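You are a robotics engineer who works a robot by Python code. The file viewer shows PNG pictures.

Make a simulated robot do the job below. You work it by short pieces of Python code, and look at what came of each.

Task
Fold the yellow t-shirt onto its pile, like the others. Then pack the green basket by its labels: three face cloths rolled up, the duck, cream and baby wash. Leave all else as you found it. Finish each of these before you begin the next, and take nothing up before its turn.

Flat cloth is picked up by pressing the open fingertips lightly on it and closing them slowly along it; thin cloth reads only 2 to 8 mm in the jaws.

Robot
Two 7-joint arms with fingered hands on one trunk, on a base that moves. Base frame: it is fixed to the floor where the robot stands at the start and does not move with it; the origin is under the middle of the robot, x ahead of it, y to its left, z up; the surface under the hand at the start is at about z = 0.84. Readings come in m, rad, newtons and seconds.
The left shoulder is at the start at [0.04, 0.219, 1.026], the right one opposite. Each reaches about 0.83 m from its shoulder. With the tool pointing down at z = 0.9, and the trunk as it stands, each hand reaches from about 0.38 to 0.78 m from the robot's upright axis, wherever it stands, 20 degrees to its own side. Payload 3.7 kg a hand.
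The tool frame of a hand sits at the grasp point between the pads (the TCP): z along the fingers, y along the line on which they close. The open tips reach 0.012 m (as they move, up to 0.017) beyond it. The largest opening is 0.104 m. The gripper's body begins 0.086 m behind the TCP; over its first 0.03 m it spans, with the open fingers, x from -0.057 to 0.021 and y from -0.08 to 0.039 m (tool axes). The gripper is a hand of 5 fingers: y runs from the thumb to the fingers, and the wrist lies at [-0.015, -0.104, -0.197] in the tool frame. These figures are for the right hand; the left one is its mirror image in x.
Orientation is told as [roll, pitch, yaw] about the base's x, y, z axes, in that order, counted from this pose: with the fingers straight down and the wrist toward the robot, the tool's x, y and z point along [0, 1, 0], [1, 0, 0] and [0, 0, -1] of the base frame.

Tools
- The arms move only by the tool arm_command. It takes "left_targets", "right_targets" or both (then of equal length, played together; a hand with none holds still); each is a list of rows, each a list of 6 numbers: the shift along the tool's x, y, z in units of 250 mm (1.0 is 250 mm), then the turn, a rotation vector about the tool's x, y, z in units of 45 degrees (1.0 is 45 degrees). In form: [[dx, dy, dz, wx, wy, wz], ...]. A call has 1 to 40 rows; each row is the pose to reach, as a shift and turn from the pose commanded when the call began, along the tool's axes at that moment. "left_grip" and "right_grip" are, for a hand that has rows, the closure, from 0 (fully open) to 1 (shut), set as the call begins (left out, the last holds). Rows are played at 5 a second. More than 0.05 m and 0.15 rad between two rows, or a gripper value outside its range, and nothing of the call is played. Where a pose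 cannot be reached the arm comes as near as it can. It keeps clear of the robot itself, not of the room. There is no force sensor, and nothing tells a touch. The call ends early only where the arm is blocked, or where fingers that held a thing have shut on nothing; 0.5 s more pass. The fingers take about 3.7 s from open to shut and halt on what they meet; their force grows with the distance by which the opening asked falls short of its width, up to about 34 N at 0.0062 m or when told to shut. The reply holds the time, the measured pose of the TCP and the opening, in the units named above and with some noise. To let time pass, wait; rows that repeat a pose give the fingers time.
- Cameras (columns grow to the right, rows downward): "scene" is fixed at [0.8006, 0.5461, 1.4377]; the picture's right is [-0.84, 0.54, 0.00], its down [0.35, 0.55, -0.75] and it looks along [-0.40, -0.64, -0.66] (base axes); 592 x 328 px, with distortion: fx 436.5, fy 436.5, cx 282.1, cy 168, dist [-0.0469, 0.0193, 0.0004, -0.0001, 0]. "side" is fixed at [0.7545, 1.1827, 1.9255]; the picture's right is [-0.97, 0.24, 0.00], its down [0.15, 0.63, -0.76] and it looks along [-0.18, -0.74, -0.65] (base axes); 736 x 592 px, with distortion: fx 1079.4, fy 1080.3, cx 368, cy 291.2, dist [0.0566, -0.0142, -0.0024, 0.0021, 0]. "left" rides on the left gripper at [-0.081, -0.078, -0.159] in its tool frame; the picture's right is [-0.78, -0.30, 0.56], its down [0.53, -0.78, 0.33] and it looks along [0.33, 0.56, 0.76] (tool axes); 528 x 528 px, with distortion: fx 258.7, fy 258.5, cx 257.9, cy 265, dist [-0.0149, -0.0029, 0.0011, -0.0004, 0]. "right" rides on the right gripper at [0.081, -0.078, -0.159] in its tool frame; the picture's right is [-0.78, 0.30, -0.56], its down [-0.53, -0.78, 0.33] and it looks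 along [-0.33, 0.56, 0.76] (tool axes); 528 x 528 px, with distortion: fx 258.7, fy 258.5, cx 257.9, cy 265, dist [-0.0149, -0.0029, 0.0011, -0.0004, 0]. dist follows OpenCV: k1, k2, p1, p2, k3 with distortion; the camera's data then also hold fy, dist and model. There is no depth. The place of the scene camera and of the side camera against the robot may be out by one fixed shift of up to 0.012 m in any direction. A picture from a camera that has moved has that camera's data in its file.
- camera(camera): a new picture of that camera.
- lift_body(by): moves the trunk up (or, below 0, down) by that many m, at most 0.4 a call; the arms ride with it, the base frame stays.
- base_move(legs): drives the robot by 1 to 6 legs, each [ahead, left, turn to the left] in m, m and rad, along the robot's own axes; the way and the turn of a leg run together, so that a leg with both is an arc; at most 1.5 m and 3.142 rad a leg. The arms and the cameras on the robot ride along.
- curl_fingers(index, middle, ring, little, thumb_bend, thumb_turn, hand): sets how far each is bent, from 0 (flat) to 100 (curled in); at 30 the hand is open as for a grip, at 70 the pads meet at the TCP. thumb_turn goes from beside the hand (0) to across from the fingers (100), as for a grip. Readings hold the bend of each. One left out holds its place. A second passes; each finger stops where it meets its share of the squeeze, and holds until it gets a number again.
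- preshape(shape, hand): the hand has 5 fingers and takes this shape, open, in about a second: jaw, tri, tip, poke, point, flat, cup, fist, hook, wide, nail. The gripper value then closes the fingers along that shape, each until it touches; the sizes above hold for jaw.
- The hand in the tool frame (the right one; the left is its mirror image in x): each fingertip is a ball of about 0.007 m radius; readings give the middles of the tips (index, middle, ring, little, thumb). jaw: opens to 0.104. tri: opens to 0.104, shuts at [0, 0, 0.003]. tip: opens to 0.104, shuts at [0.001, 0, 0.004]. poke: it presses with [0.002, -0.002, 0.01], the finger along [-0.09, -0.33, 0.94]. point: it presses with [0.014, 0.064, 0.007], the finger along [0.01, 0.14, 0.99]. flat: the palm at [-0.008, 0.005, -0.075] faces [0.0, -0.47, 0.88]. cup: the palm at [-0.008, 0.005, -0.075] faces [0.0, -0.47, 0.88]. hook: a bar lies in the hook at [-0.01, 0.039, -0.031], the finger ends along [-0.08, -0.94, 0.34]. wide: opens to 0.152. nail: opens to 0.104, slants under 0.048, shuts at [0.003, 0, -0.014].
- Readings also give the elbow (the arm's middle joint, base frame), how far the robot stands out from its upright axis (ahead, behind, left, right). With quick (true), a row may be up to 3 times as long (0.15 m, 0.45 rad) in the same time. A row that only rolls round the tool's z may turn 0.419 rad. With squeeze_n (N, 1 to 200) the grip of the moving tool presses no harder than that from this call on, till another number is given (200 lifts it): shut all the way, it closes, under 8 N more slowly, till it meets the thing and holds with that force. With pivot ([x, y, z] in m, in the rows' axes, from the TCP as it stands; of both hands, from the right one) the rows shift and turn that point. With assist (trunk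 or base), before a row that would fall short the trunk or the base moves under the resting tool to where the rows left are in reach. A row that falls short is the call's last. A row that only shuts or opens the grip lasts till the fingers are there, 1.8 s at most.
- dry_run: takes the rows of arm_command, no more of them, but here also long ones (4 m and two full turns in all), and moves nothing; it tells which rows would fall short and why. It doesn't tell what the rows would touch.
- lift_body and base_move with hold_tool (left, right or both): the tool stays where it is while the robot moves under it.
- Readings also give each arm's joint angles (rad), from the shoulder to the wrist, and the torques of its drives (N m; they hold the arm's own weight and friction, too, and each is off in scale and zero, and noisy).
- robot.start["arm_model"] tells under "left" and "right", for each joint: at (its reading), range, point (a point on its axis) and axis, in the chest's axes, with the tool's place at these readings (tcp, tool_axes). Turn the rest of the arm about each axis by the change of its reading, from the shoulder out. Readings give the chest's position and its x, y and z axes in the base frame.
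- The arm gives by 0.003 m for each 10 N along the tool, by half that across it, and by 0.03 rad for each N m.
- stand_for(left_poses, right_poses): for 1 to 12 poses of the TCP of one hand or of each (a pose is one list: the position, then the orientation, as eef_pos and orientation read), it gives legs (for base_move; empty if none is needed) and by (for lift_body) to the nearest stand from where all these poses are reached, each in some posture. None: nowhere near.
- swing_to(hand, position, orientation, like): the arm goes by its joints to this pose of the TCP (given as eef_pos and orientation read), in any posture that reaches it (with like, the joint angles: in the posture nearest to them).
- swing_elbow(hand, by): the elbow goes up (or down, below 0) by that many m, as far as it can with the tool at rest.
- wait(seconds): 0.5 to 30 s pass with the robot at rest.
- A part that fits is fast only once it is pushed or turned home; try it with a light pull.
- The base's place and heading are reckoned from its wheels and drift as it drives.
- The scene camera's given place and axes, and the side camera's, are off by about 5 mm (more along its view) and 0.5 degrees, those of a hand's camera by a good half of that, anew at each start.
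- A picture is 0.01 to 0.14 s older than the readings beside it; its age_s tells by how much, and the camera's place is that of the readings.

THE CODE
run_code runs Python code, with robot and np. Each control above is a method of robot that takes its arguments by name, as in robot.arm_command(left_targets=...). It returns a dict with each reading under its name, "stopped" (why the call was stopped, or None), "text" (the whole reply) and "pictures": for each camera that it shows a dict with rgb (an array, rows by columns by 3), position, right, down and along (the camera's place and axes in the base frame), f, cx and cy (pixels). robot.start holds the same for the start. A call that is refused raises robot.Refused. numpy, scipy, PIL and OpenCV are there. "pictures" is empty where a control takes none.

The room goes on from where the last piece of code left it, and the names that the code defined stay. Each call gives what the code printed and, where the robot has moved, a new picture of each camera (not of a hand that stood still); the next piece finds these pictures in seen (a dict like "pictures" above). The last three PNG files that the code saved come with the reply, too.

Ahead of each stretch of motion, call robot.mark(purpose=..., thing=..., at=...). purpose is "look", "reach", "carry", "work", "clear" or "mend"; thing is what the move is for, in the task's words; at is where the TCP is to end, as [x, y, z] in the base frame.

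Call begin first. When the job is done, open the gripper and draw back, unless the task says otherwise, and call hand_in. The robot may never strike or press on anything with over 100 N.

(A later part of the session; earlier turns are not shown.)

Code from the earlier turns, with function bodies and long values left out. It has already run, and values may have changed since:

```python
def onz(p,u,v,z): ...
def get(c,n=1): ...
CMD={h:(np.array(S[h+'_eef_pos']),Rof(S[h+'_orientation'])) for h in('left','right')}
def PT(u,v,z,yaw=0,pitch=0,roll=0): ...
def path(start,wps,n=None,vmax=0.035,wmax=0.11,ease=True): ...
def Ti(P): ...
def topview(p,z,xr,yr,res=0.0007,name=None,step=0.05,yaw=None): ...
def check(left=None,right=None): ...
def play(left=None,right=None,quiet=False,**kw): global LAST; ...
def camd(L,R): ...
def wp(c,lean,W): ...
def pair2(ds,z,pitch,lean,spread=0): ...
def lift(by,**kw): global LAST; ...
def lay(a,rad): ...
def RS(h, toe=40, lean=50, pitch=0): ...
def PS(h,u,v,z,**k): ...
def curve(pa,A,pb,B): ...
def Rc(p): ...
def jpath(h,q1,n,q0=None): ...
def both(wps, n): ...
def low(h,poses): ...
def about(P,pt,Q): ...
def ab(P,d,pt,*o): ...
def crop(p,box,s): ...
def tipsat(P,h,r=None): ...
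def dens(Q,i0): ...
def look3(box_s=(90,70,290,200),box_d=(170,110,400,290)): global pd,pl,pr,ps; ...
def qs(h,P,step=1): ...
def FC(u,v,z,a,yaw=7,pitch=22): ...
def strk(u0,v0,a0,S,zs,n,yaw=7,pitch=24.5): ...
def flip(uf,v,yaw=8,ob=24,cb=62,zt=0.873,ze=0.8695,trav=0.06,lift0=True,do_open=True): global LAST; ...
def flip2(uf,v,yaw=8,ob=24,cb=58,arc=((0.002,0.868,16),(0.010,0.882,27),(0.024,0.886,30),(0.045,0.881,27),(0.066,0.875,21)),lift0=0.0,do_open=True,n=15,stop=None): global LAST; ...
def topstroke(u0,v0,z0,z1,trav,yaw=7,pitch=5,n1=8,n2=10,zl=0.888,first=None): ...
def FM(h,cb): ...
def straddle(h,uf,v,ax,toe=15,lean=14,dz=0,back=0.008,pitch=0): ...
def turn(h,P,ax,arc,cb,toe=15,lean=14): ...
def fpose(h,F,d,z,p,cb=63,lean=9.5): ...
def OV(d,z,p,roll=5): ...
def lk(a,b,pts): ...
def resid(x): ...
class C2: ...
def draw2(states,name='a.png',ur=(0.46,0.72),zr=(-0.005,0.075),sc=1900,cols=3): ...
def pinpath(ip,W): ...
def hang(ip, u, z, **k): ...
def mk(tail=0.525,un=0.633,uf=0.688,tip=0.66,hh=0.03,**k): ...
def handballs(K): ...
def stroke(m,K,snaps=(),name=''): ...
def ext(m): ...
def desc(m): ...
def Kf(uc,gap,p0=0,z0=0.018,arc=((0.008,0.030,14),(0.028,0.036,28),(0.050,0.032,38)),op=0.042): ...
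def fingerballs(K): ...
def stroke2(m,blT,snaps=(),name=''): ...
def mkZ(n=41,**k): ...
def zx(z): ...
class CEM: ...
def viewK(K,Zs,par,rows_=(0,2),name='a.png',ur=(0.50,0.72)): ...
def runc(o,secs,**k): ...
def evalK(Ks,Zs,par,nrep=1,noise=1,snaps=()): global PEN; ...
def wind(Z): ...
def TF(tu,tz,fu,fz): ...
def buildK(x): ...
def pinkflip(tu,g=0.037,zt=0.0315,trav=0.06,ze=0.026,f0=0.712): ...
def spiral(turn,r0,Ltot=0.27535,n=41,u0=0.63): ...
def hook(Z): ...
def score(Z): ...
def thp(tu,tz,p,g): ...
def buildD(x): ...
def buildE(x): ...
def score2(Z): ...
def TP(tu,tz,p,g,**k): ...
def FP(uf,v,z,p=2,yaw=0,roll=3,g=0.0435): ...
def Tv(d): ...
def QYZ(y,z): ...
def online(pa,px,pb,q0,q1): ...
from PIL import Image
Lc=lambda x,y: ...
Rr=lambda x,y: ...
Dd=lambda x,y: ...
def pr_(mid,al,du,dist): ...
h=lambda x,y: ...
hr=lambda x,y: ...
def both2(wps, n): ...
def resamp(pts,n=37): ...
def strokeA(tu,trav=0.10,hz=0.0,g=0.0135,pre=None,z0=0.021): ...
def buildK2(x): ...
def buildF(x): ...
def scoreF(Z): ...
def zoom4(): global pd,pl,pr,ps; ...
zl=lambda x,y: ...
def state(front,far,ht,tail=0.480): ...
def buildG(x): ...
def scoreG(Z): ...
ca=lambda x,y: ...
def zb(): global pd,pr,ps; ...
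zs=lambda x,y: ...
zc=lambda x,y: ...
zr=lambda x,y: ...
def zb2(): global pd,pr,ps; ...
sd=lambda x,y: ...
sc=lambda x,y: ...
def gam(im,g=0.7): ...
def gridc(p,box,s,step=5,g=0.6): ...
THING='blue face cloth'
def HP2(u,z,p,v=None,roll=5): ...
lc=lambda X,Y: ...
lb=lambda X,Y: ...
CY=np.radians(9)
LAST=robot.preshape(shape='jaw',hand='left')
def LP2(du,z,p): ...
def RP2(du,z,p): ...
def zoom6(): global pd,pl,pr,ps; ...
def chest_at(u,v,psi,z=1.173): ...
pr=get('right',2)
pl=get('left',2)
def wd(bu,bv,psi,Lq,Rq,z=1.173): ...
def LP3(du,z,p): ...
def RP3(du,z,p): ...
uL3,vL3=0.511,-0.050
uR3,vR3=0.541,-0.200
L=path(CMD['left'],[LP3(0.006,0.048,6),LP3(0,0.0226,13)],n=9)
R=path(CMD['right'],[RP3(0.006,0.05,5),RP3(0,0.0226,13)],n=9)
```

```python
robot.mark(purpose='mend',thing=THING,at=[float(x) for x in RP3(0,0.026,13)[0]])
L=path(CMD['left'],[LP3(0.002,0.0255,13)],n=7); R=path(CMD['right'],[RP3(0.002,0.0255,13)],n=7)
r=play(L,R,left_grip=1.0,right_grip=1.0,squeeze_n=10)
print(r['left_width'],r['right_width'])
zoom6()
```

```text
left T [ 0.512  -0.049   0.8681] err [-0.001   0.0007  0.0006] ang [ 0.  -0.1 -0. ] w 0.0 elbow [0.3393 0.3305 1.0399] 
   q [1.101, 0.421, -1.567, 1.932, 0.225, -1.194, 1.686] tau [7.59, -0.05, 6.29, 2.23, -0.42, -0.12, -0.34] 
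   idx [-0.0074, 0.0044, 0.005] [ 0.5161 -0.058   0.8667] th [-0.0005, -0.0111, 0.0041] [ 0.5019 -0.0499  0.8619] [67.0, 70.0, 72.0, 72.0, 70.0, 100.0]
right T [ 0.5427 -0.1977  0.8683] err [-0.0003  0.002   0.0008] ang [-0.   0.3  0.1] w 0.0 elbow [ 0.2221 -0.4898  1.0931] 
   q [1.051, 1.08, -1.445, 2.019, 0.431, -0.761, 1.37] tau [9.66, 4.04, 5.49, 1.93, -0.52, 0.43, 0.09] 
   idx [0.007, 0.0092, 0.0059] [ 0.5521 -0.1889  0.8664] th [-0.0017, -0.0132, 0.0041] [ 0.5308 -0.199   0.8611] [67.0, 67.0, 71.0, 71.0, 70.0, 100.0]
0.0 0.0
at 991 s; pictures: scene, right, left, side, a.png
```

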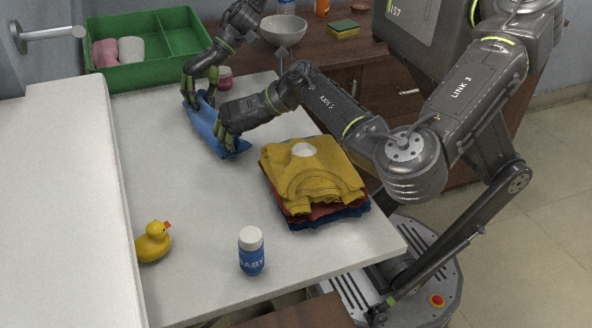

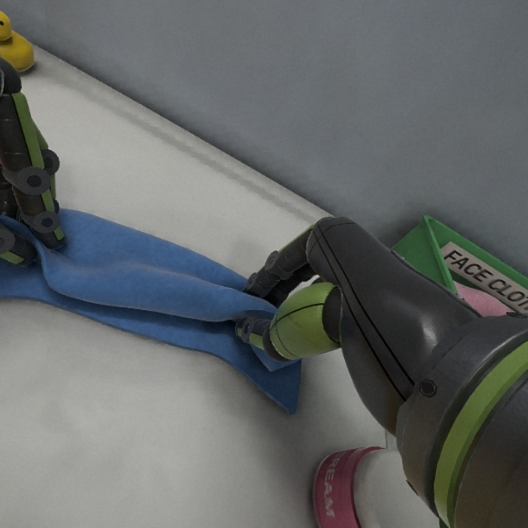

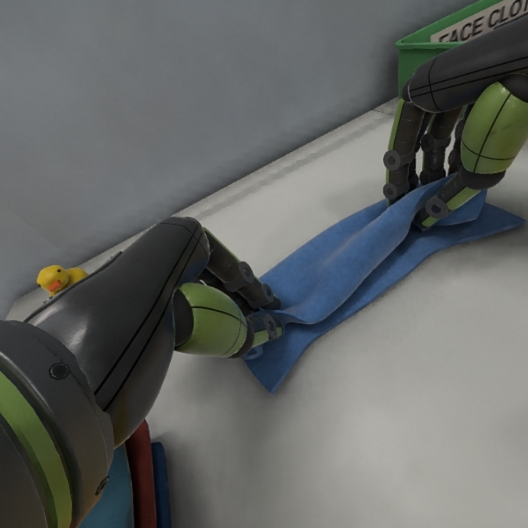

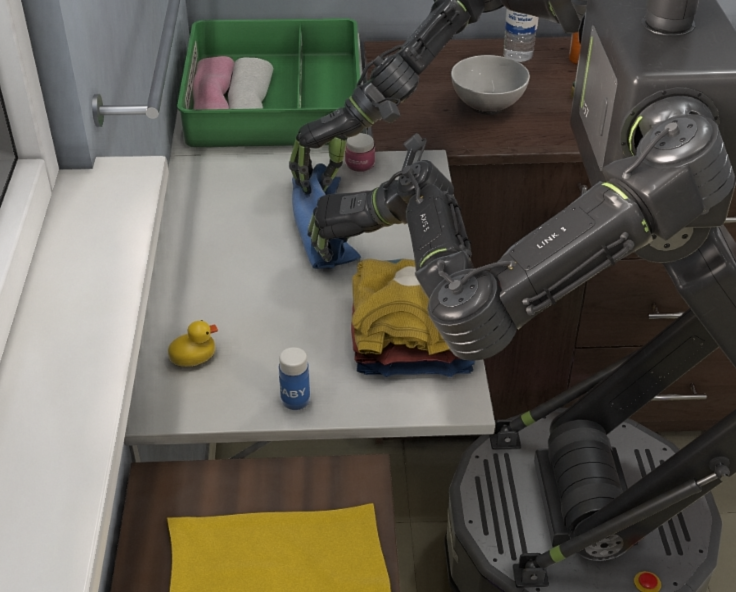

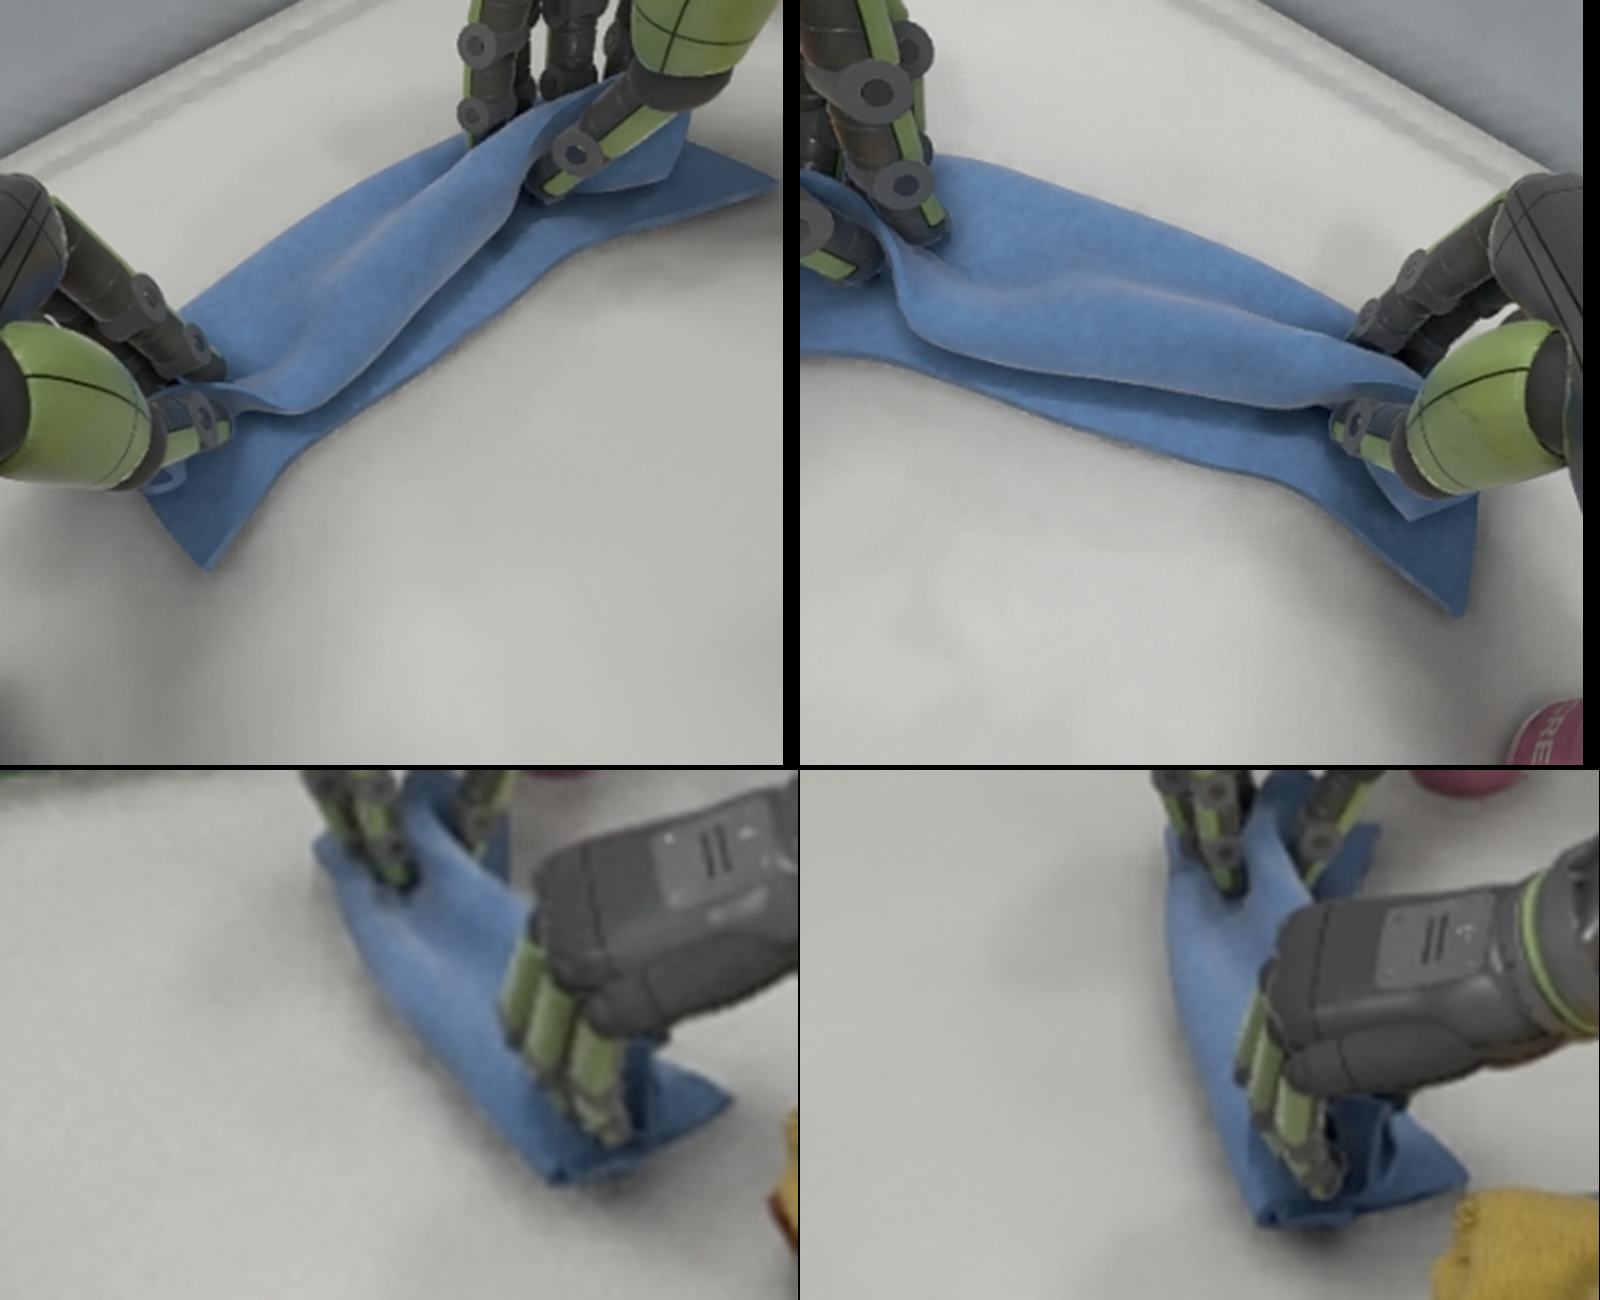

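```python
wp=[(0.003,0.042,10),(0.014,0.064,3),(0.034,0.075,-4),(0.060,0.069,-11),(0.083,0.050,-17),(0.096,0.032,-20)]
L=path(CMD['left'],[LP3(*w) for w in wp],n=11); R=path(CMD['right'],[RP3(*w) for w in wp],n=11)
print(camd(L,R))
ok=check(L,R)
if ok:
    robot.mark(purpose='mend',thing=THING,at=[float(x) for x in R[-1][0]])
    r=play(L,R)
    zoom6()
```

```text
[0.1  0.1  0.1  0.1  0.1  0.1  0.09 0.09 0.09 0.09 0.09]
left elbow lowest [0.3452 0.3279 1.0517] last [0.3786 0.2591 1.0931] v range 0.2591 0.3279 wrist last [0.5769 0.0431 1.0816] maxerr 0.0000 q [ 1.3   0.2  -1.4   1.11  1.23 -1.15  0.97]
right elbow lowest [ 0.2278 -0.4922  1.1015] last [ 0.3453 -0.3815  1.1176] v range -0.4922 -0.3815 wrist last [ 0.6051 -0.2489  1.0862] maxerr 0.0000 q [ 1.36  0.59 -1.48  1.13  1.45 -1.11  0.6 ]
every row is in reach
left T [ 0.606  -0.0332  0.874 ] err [0.0002 0.0018 0.    ] ang [ 0.2 -0.1  0.2] w 0.0 elbow [0.3782 0.2636 1.09  ] 
   q [1.29, 0.204, -1.381, 1.14, 1.201, -1.173, 0.988] tau [11.22, -0.07, 6.63, 2.46, -0.12, 0.46, -0.26] 
   idx [-0.007, 0.0037, 0.0038] [ 0.6083 -0.0412  0.8713] th [0.0004, -0.0128, 0.0048] [ 0.5923 -0.0331  0.874 ] [68.0, 71.0, 72.0, 72.0, 70.0, 100.0]
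right T [ 0.6363 -0.1834  0.8748] err [0.0005 0.0016 0.0008] ang [-0.1 -0.2 -0.1] w 0.0 elbow [ 0.3426 -0.3827  1.1169] 
   q [1.354, 0.604, -1.461, 1.159, 1.435, -1.117, 0.616] tau [16.23, 1.8, 5.16, 0.53, -0.02, 0.61, 0.13] 
   idx [0.0072, 0.0073, 0.0051] [ 0.6417 -0.1749  0.8693] th [-0.0012, -0.014, 0.0033] [ 0.622  -0.1844  0.8762] [68.0, 68.0, 71.0, 71.0, 70.0, 100.0]
at 994 s; pictures: scene, right, left, side, a.png
```

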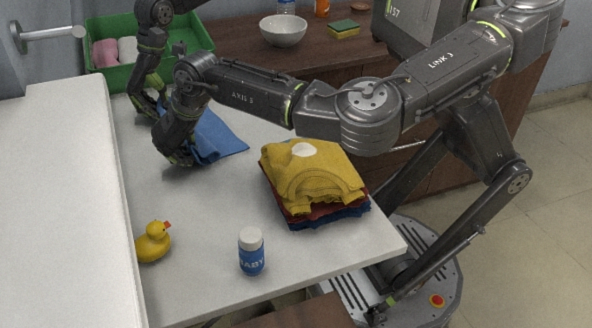

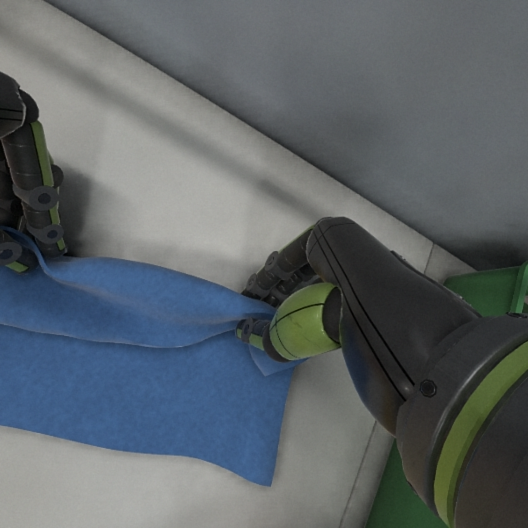

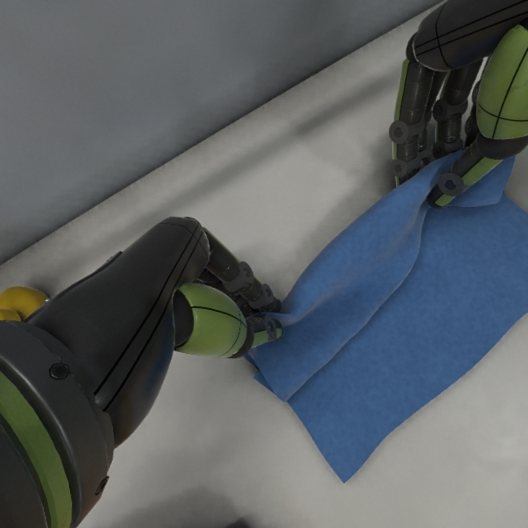

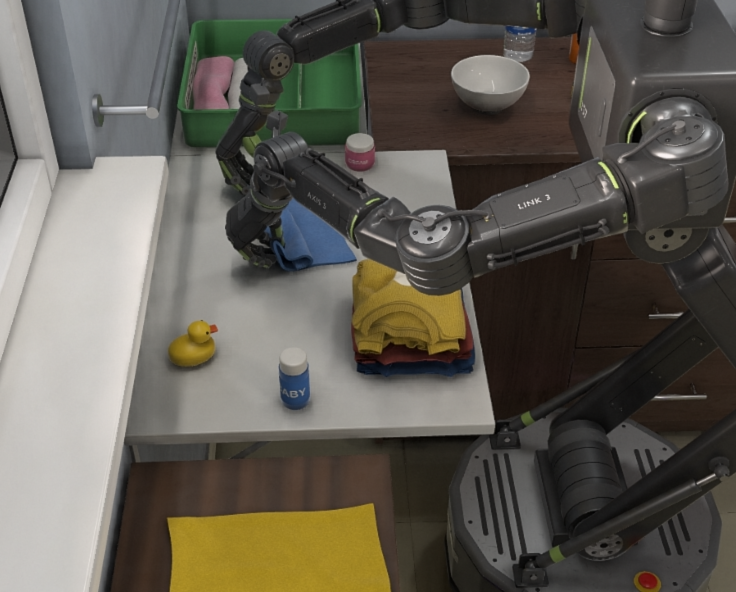

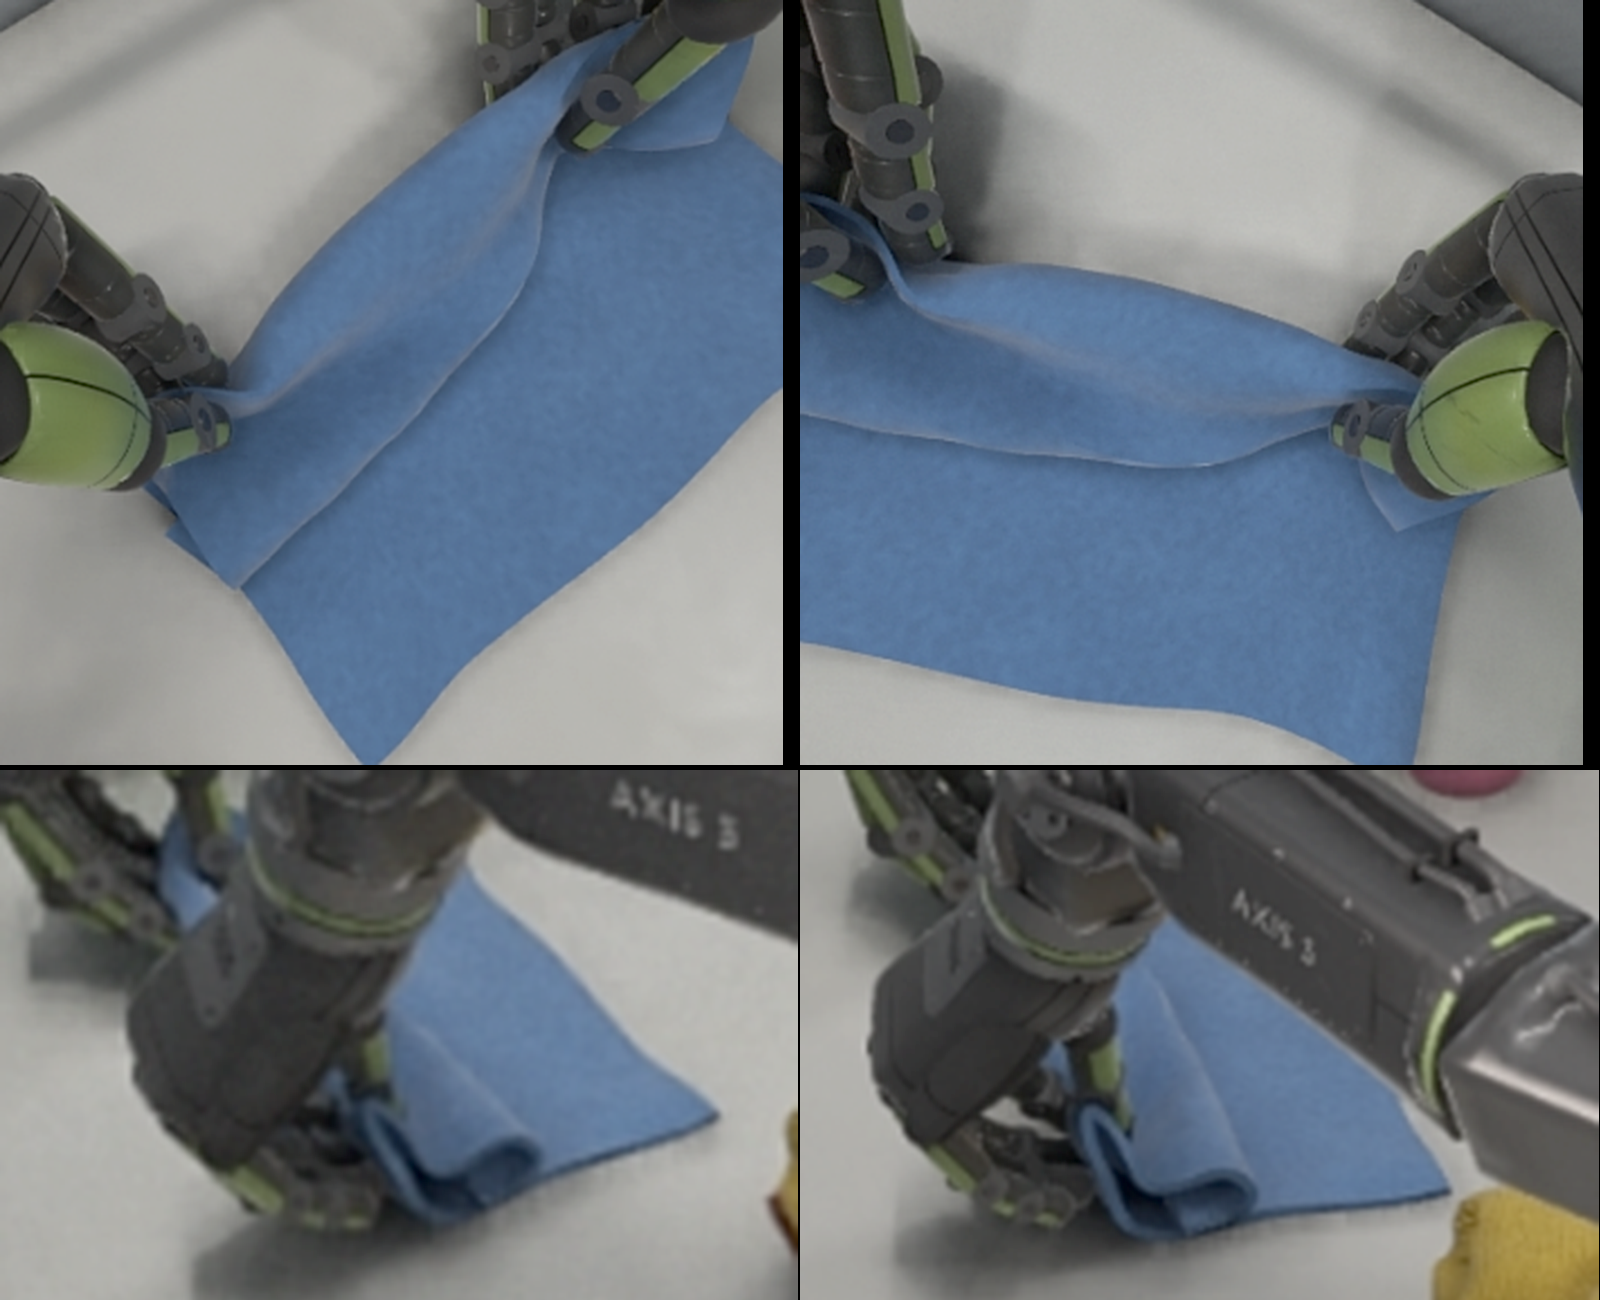

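```python
pl=get('left',4); pr=get('right',4)
gam(crop(pl,(230,130,528,440),4.5),0.7).save('a.png')
gam(crop(pr,(0,200,330,420),4.5),0.7).save('b.png')
pd=get('side',4); ps=get('scene',4)
W=Image.new('RGB',(1600,800)); W.paste(crop(ps,(165,110,245,190),10),(0,0)); W.paste(crop(pd,(250,195,350,295),8),(800,0)); gam(W,0.7).save('c.png')
```

```text
at 994 s; pictures: a.png, b.png, c.png
```

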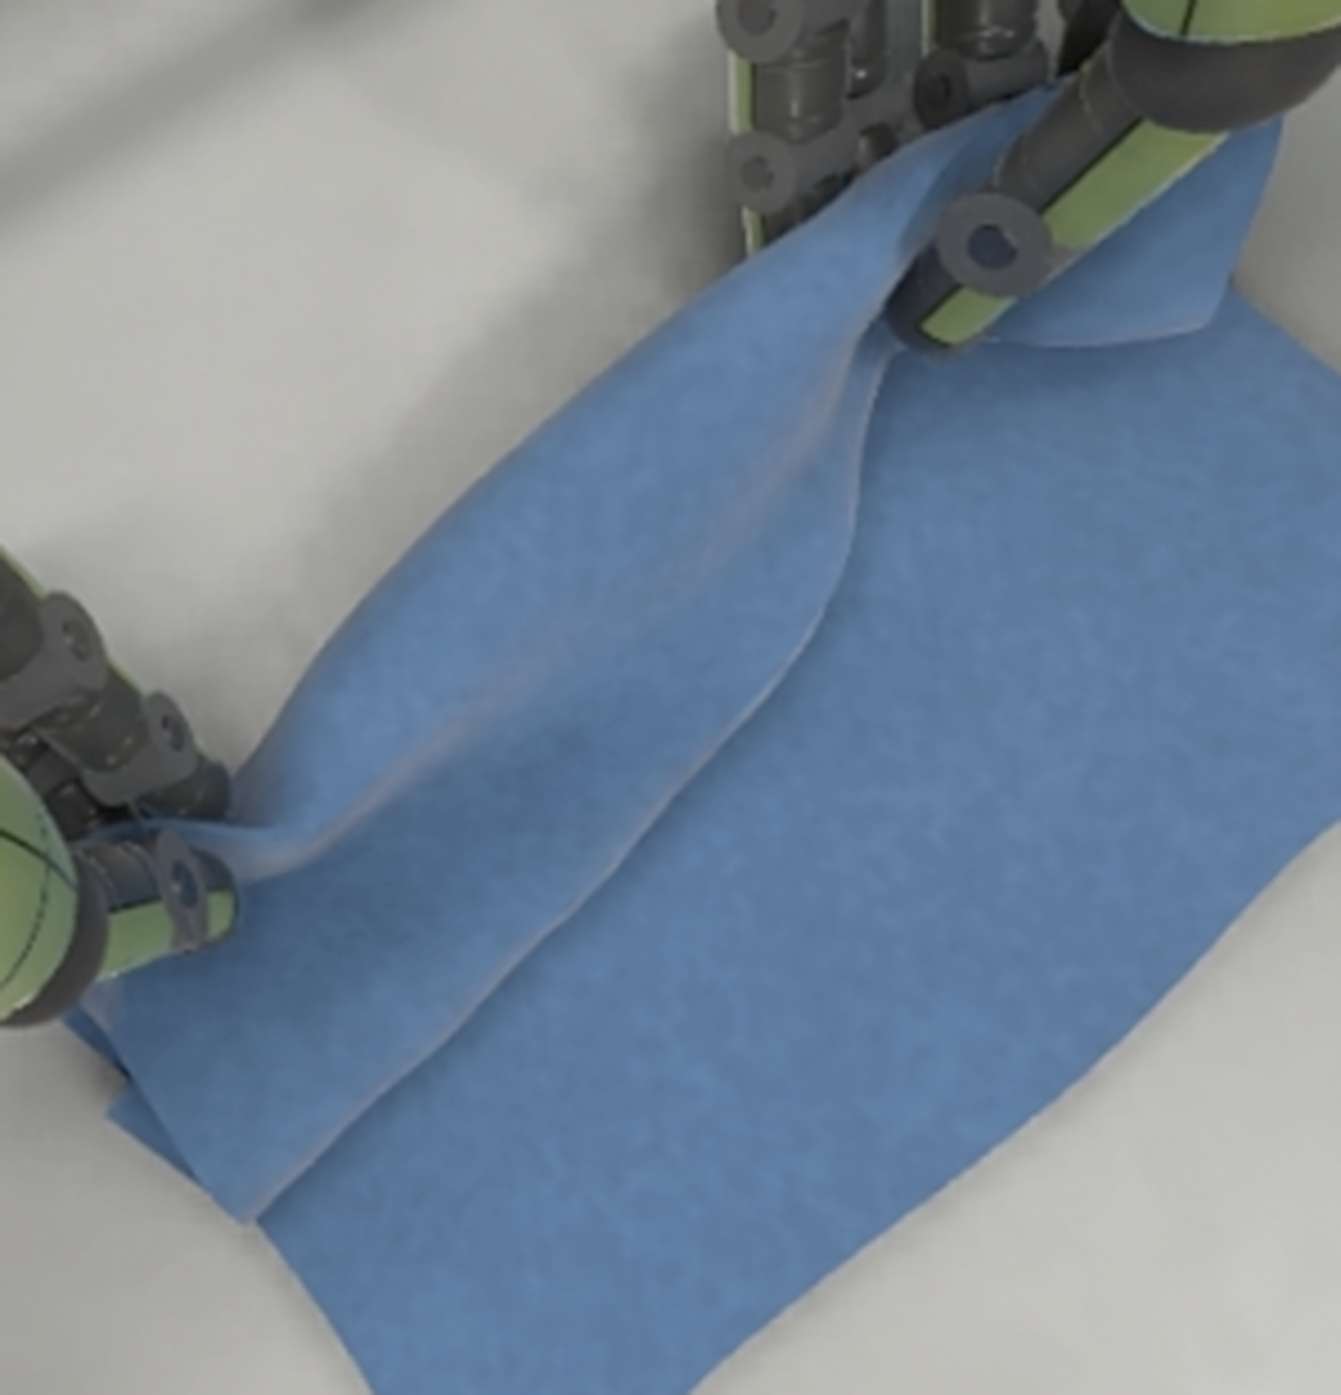

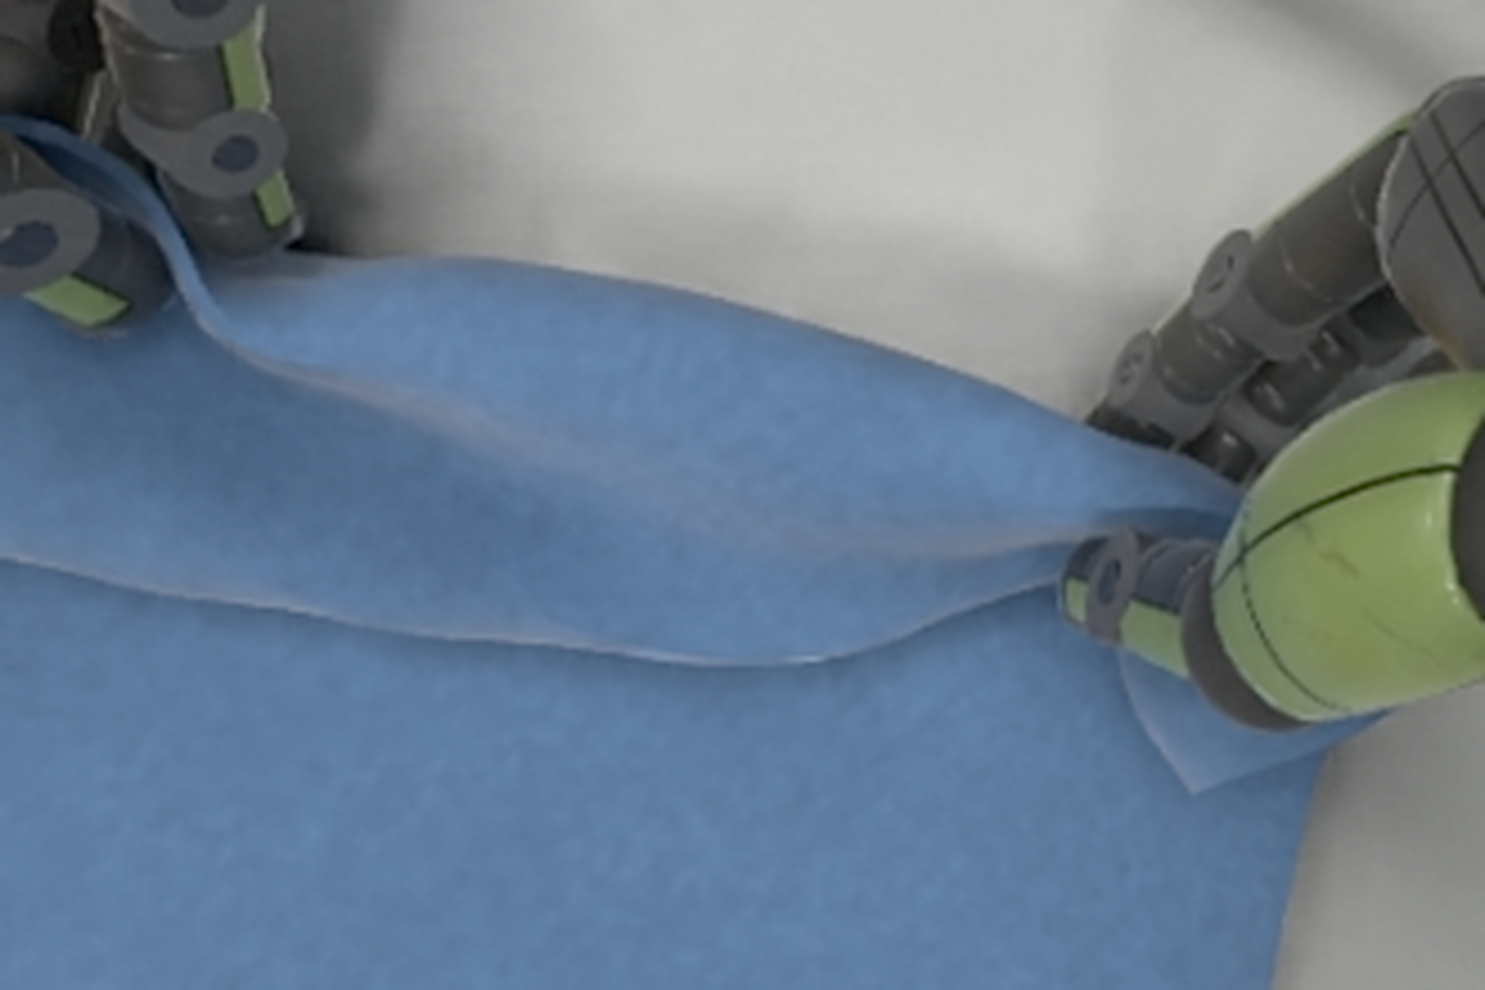

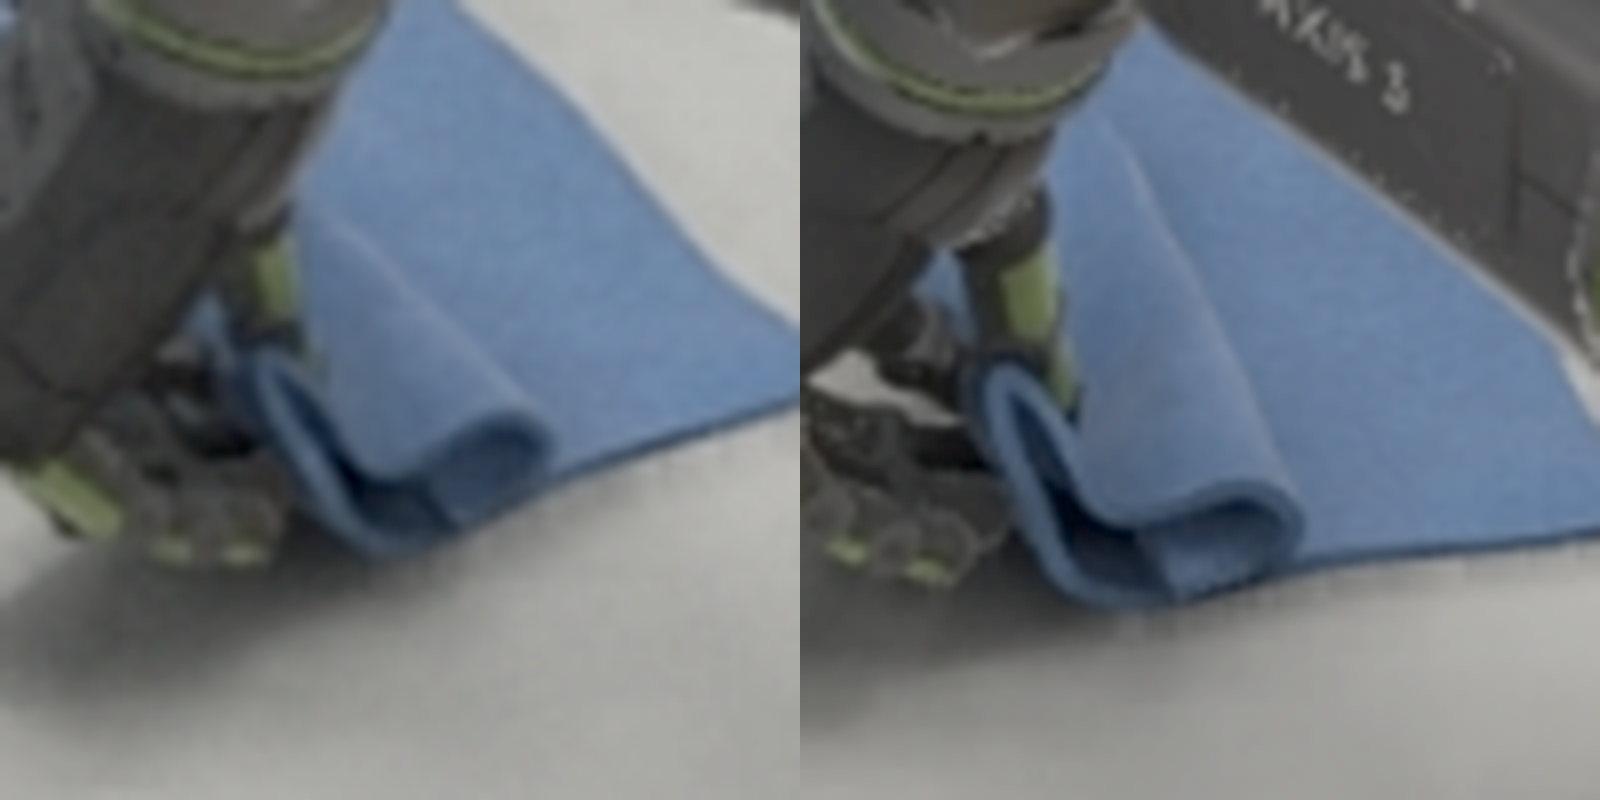

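```python
for nm,p,pts in [('left',pl,[(345,482),(380,441),(430,405),(470,372),(520,318),(288,402),(350,343),(410,280)]),('right',pr,[(272,486),(215,460),(130,451),(60,437),(5,424),(295,368),(170,348),(50,333)])]:
    for q in pts: print(nm,q,np.round(Ti(onz(p,q[0],q[1],0.843)),4))
import inspect
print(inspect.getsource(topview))
a=topview(pl,0.843,(0.42,0.70),(-0.30,0.05),res=0.0005); b=topview(pr,0.843,(0.42,0.70),(-0.30,0.05),res=0.0005)
print(type(a))
```

```text
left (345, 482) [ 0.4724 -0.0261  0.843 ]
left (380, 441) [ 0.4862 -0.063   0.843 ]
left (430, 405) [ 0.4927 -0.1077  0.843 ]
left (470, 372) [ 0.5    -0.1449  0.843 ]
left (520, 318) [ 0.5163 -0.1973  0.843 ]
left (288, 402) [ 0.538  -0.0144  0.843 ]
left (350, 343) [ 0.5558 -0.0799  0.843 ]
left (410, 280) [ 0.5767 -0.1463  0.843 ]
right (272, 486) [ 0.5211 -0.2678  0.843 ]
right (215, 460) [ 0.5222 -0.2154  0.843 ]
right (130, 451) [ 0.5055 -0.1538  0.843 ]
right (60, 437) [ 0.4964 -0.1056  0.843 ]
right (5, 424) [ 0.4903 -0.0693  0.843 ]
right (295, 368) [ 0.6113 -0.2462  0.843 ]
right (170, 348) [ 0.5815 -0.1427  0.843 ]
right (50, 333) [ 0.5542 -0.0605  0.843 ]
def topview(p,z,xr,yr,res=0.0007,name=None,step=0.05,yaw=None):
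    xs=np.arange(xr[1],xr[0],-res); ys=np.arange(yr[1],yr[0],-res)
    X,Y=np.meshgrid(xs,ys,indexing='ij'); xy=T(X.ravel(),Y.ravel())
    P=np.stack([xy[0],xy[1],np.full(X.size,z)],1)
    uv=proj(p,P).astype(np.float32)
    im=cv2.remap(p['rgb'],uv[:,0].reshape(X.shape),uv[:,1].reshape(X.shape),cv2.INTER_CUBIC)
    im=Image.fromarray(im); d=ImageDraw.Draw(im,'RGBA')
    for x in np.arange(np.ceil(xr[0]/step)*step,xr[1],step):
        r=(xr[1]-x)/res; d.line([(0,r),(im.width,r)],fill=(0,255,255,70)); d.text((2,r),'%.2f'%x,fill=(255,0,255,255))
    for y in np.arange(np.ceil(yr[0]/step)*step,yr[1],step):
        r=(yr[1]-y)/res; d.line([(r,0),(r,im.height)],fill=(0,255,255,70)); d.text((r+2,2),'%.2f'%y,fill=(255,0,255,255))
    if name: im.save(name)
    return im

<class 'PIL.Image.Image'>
at 994 s; pictures: none, as the robot has not moved
```

```python
import linecache
ks=sorted([k for k in linecache.cache if 'code' in k and len(k)<16],key=lambda k:(len(k),k))
out=[]
for k in ks:
    n_=int(''.join(c for c in k if c.isdigit()) or 0)
    t=''.join(linecache.cache[k][2])
    if 362<=n_<=387 and 'play(' in t: out.append('##### '+k+'\n'+t)
s='\n'.join(out); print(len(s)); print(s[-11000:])
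```

```text
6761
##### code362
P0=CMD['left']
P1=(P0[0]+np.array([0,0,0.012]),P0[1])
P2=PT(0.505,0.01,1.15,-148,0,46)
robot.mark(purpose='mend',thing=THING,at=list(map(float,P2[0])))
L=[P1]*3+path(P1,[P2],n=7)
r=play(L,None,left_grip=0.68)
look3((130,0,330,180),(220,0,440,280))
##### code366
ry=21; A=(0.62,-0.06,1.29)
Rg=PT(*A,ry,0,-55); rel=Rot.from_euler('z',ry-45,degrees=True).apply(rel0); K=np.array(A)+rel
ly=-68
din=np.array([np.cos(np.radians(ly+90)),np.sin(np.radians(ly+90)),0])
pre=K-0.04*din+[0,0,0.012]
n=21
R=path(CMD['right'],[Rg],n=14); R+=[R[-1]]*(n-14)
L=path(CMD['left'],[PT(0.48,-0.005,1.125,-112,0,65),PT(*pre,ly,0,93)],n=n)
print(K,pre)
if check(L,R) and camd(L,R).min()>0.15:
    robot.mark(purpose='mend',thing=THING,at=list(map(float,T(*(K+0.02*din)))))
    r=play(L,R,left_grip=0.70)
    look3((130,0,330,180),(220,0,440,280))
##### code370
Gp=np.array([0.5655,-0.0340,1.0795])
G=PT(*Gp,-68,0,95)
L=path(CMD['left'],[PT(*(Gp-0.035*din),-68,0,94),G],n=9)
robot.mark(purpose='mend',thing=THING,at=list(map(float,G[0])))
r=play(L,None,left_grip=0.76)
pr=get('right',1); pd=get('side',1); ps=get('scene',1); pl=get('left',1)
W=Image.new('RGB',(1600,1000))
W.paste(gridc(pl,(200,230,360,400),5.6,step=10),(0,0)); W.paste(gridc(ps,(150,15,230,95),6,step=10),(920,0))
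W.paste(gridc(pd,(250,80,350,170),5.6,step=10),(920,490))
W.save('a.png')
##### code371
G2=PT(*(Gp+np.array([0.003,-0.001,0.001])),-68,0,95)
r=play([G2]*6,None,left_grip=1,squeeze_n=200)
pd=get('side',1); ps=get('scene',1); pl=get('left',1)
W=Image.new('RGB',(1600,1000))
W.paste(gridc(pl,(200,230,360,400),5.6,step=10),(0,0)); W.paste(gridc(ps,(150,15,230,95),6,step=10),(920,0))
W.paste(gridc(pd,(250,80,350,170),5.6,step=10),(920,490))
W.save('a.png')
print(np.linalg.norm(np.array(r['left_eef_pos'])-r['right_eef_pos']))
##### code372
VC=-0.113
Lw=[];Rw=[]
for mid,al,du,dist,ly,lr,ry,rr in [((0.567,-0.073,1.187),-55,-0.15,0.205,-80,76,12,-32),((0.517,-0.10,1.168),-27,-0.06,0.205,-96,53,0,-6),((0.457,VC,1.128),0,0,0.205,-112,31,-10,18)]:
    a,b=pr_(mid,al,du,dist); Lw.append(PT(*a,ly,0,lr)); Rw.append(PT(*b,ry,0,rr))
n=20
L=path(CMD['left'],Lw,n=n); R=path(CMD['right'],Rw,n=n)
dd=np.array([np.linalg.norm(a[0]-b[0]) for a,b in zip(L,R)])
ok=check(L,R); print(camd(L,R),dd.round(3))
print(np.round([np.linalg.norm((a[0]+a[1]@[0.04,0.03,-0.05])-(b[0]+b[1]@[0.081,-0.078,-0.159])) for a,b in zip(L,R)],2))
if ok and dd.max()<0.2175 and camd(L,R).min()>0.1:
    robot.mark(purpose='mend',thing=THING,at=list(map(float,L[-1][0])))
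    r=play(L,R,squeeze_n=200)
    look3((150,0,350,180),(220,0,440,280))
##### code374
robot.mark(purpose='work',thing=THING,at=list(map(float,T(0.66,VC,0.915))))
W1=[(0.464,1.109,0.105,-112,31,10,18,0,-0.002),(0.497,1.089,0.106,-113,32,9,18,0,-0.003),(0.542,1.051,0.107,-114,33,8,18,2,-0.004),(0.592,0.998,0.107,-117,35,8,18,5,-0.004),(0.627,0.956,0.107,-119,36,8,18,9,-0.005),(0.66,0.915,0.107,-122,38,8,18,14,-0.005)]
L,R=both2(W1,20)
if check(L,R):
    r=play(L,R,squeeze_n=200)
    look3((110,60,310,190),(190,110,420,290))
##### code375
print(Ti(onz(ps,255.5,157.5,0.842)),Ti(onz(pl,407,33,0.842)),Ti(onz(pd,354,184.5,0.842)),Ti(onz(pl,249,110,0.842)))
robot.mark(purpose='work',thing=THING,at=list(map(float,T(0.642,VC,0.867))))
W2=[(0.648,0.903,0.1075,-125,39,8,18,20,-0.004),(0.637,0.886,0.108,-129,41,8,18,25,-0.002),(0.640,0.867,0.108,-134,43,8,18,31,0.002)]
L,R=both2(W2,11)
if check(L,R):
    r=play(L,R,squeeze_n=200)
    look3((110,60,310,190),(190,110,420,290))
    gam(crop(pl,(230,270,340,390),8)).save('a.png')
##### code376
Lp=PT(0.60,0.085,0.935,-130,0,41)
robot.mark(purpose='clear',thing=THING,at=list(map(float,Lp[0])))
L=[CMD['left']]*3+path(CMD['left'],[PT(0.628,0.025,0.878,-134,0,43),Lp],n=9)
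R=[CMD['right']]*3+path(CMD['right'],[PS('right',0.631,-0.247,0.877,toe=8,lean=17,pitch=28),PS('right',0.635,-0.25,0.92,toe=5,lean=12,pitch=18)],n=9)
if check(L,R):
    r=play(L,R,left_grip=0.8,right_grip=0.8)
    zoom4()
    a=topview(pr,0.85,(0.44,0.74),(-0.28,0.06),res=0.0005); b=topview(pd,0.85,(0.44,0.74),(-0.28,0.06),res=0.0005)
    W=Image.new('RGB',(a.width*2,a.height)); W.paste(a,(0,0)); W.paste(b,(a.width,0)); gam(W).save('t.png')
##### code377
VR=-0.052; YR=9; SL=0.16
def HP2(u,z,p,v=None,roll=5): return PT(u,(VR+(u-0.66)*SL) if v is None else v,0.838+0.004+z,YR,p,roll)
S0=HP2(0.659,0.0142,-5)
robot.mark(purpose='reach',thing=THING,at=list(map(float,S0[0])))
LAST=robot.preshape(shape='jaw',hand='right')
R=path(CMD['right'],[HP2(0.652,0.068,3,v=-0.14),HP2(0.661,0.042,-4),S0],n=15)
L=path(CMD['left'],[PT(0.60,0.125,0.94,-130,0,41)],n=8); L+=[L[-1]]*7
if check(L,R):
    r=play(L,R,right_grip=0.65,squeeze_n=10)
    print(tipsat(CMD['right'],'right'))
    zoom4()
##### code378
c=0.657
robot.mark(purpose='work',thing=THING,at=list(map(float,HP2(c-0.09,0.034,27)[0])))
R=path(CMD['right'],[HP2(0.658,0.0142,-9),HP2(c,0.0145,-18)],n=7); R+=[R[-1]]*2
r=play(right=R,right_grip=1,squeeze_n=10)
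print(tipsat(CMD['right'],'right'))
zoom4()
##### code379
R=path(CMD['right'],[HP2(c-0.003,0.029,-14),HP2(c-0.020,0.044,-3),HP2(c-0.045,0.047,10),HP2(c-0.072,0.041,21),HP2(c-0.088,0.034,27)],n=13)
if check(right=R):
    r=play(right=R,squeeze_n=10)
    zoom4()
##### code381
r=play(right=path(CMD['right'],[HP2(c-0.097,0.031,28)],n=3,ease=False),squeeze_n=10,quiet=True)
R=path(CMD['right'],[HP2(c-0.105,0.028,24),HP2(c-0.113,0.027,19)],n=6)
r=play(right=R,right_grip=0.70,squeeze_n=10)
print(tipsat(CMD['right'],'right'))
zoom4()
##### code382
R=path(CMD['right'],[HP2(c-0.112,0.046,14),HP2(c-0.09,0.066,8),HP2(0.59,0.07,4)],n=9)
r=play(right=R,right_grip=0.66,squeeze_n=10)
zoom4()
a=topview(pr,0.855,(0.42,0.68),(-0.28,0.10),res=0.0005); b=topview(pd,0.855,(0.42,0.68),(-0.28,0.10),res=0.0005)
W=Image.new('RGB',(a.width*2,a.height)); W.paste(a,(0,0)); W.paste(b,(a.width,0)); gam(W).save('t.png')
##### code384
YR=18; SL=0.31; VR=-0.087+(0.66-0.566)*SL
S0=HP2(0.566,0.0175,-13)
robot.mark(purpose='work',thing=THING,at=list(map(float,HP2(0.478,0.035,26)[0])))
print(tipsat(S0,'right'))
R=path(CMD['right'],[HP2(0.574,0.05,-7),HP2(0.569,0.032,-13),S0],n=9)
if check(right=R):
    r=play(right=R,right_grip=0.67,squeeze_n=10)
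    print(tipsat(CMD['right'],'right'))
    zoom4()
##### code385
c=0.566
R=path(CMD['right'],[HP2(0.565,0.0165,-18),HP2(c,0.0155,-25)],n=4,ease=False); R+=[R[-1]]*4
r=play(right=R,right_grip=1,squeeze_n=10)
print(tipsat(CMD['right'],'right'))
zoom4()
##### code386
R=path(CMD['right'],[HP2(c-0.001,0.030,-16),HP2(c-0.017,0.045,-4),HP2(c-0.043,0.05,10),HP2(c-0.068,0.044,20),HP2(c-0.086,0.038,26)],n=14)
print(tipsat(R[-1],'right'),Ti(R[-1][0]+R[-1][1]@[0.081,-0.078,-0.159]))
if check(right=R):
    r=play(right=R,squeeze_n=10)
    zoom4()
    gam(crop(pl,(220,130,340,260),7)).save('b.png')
at 994 s; pictures: none, as the robot has not moved
```

```python
CY4=np.radians(11.5)
uL4,vL4=0.517,-0.061; uR4,vR4=0.552,-0.222
def LP4(du,z,p): return PT(uL4+du*np.cos(CY4),vL4+du*np.sin(CY4),0.842+z,9,p,-17)
def RP4(du,z,p): return PT(uR4+du*np.cos(CY4),vR4+du*np.sin(CY4),0.842+z,11,p,14)
L=path(CMD['left'],[LP3(0.104,0.030,-18),LP3(0.113,0.031,-14)],n=6); R=path(CMD['right'],[RP3(0.104,0.030,-18),RP3(0.113,0.031,-14)],n=6)
L+=path(L[-1],[LP3(0.111,0.058,-8),LP4(0.05,0.066,-2),LP4(0,0.04,3)],n=11); R+=path(R[-1],[RP3(0.111,0.058,-8),RP4(0.05,0.066,-2),RP4(0,0.04,3)],n=11)
print(camd(L,R))
P=R[-1]; print([Ti(P[0]+P[1]@q).round(3) for q in [[-0.058,0.03,-0.05],[-0.058,-0.03,-0.12],[-0.03,-0.09,-0.13],[-0.015,-0.104,-0.197]]])
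if check(L,R) and camd(L,R).min()>=0.09:
    robot.mark(purpose='mend',thing=THING,at=[float(x) for x in RP4(0,0.014,3)[0]])
    r=play(L,R,left_grip=0.68,right_grip=0.68,squeeze_n=10)
    print(tipsat(CMD['left'],'left')); print(tipsat(CMD['right'],'right'))
    zoom6()
    a=topview(pl,0.843,(0.44,0.68),(-0.32,0.04),res=0.0005); b=topview(pr,0.843,(0.44,0.68),(-0.32,0.04),res=0.0005)
    W=Image.new('RGB',(a.width*2,a.height)); W.paste(a,(0,0)); W.paste(b,(a.width,0)); gam(W).save('t.png')
```

```text
[0.09 0.09 0.09 0.09 0.09 0.09 0.09 0.09 0.09 0.09 0.1  0.1  0.1  0.1
 0.1  0.1  0.1 ]
[array([ 0.593, -0.284,  0.918]), array([ 0.534, -0.312,  0.983]), array([ 0.469, -0.3  ,  0.996]), array([ 0.452, -0.305,  1.064])]
left elbow lowest [0.3682 0.2846 1.0661] last [0.3682 0.2846 1.0661] v range 0.2607 0.2905 wrist last [ 0.3932 -0.0077  1.0605] maxerr 0.0000 q [ 1.22  0.28 -1.56  1.83  0.48 -1.43  1.85]
right elbow lowest [ 0.3435 -0.3865  1.1118] last [ 0.2333 -0.4939  1.1153] v range -0.4939 -0.3821 wrist last [ 0.4518 -0.3049  1.064 ] maxerr 0.0000 q [ 1.21  1.09 -1.47  1.86  1.04 -0.72  0.82]
every row is in reach
left T [ 0.5173 -0.0597  0.8821] err [0.0003 0.0013 0.0001] ang [-0.1  0.   0.2] w 0.034 elbow [0.3673 0.2869 1.071 ] 
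   q [1.234, 0.279, -1.573, 1.836, 0.489, -1.424, 1.869] tau [8.73, -0.47, 7.81, 2.04, -0.93, 0.2, -0.34] 
   idx [-0.0063, 0.024, 0.0038] [ 0.5422 -0.0629  0.8816] th [0.0003, -0.0244, 0.0034] [ 0.4935 -0.0643  0.8775] [57.0, 57.0, 57.0, 57.0, 57.0, 100.0]
right T [ 0.5522 -0.2207  0.883 ] err [0.0002 0.0013 0.001 ] ang [-0.2  0.  -0.1] w 0.0348 elbow [ 0.2306 -0.4913  1.1169] 
   q [1.208, 1.089, -1.461, 1.861, 1.04, -0.728, 0.824] tau [11.13, 3.51, 6.08, 0.9, -0.11, 0.79, -0.01] 
   idx [0.0063, 0.0241, 0.0038] [ 0.5746 -0.2092  0.8821] th [0.0, -0.0254, 0.0035] [ 0.5274 -0.2246  0.8783] [57.0, 57.0, 57.0, 57.0, 56.0, 100.0]
[[ 0.5419 -0.0643  0.8815]
 [ 0.5397 -0.0473  0.8757]
 [ 0.5369 -0.0313  0.8749]
 [ 0.5369 -0.0133  0.8821]
 [ 0.4932 -0.0655  0.8774]]
[[ 0.5744 -0.2105  0.8811]
 [ 0.578  -0.2273  0.8766]
 [ 0.5812 -0.2429  0.8775]
 [ 0.5851 -0.2605  0.8842]
 [ 0.5271 -0.226   0.8773]]
at 998 s; pictures: scene, right, left, side, a.png, t.png
```

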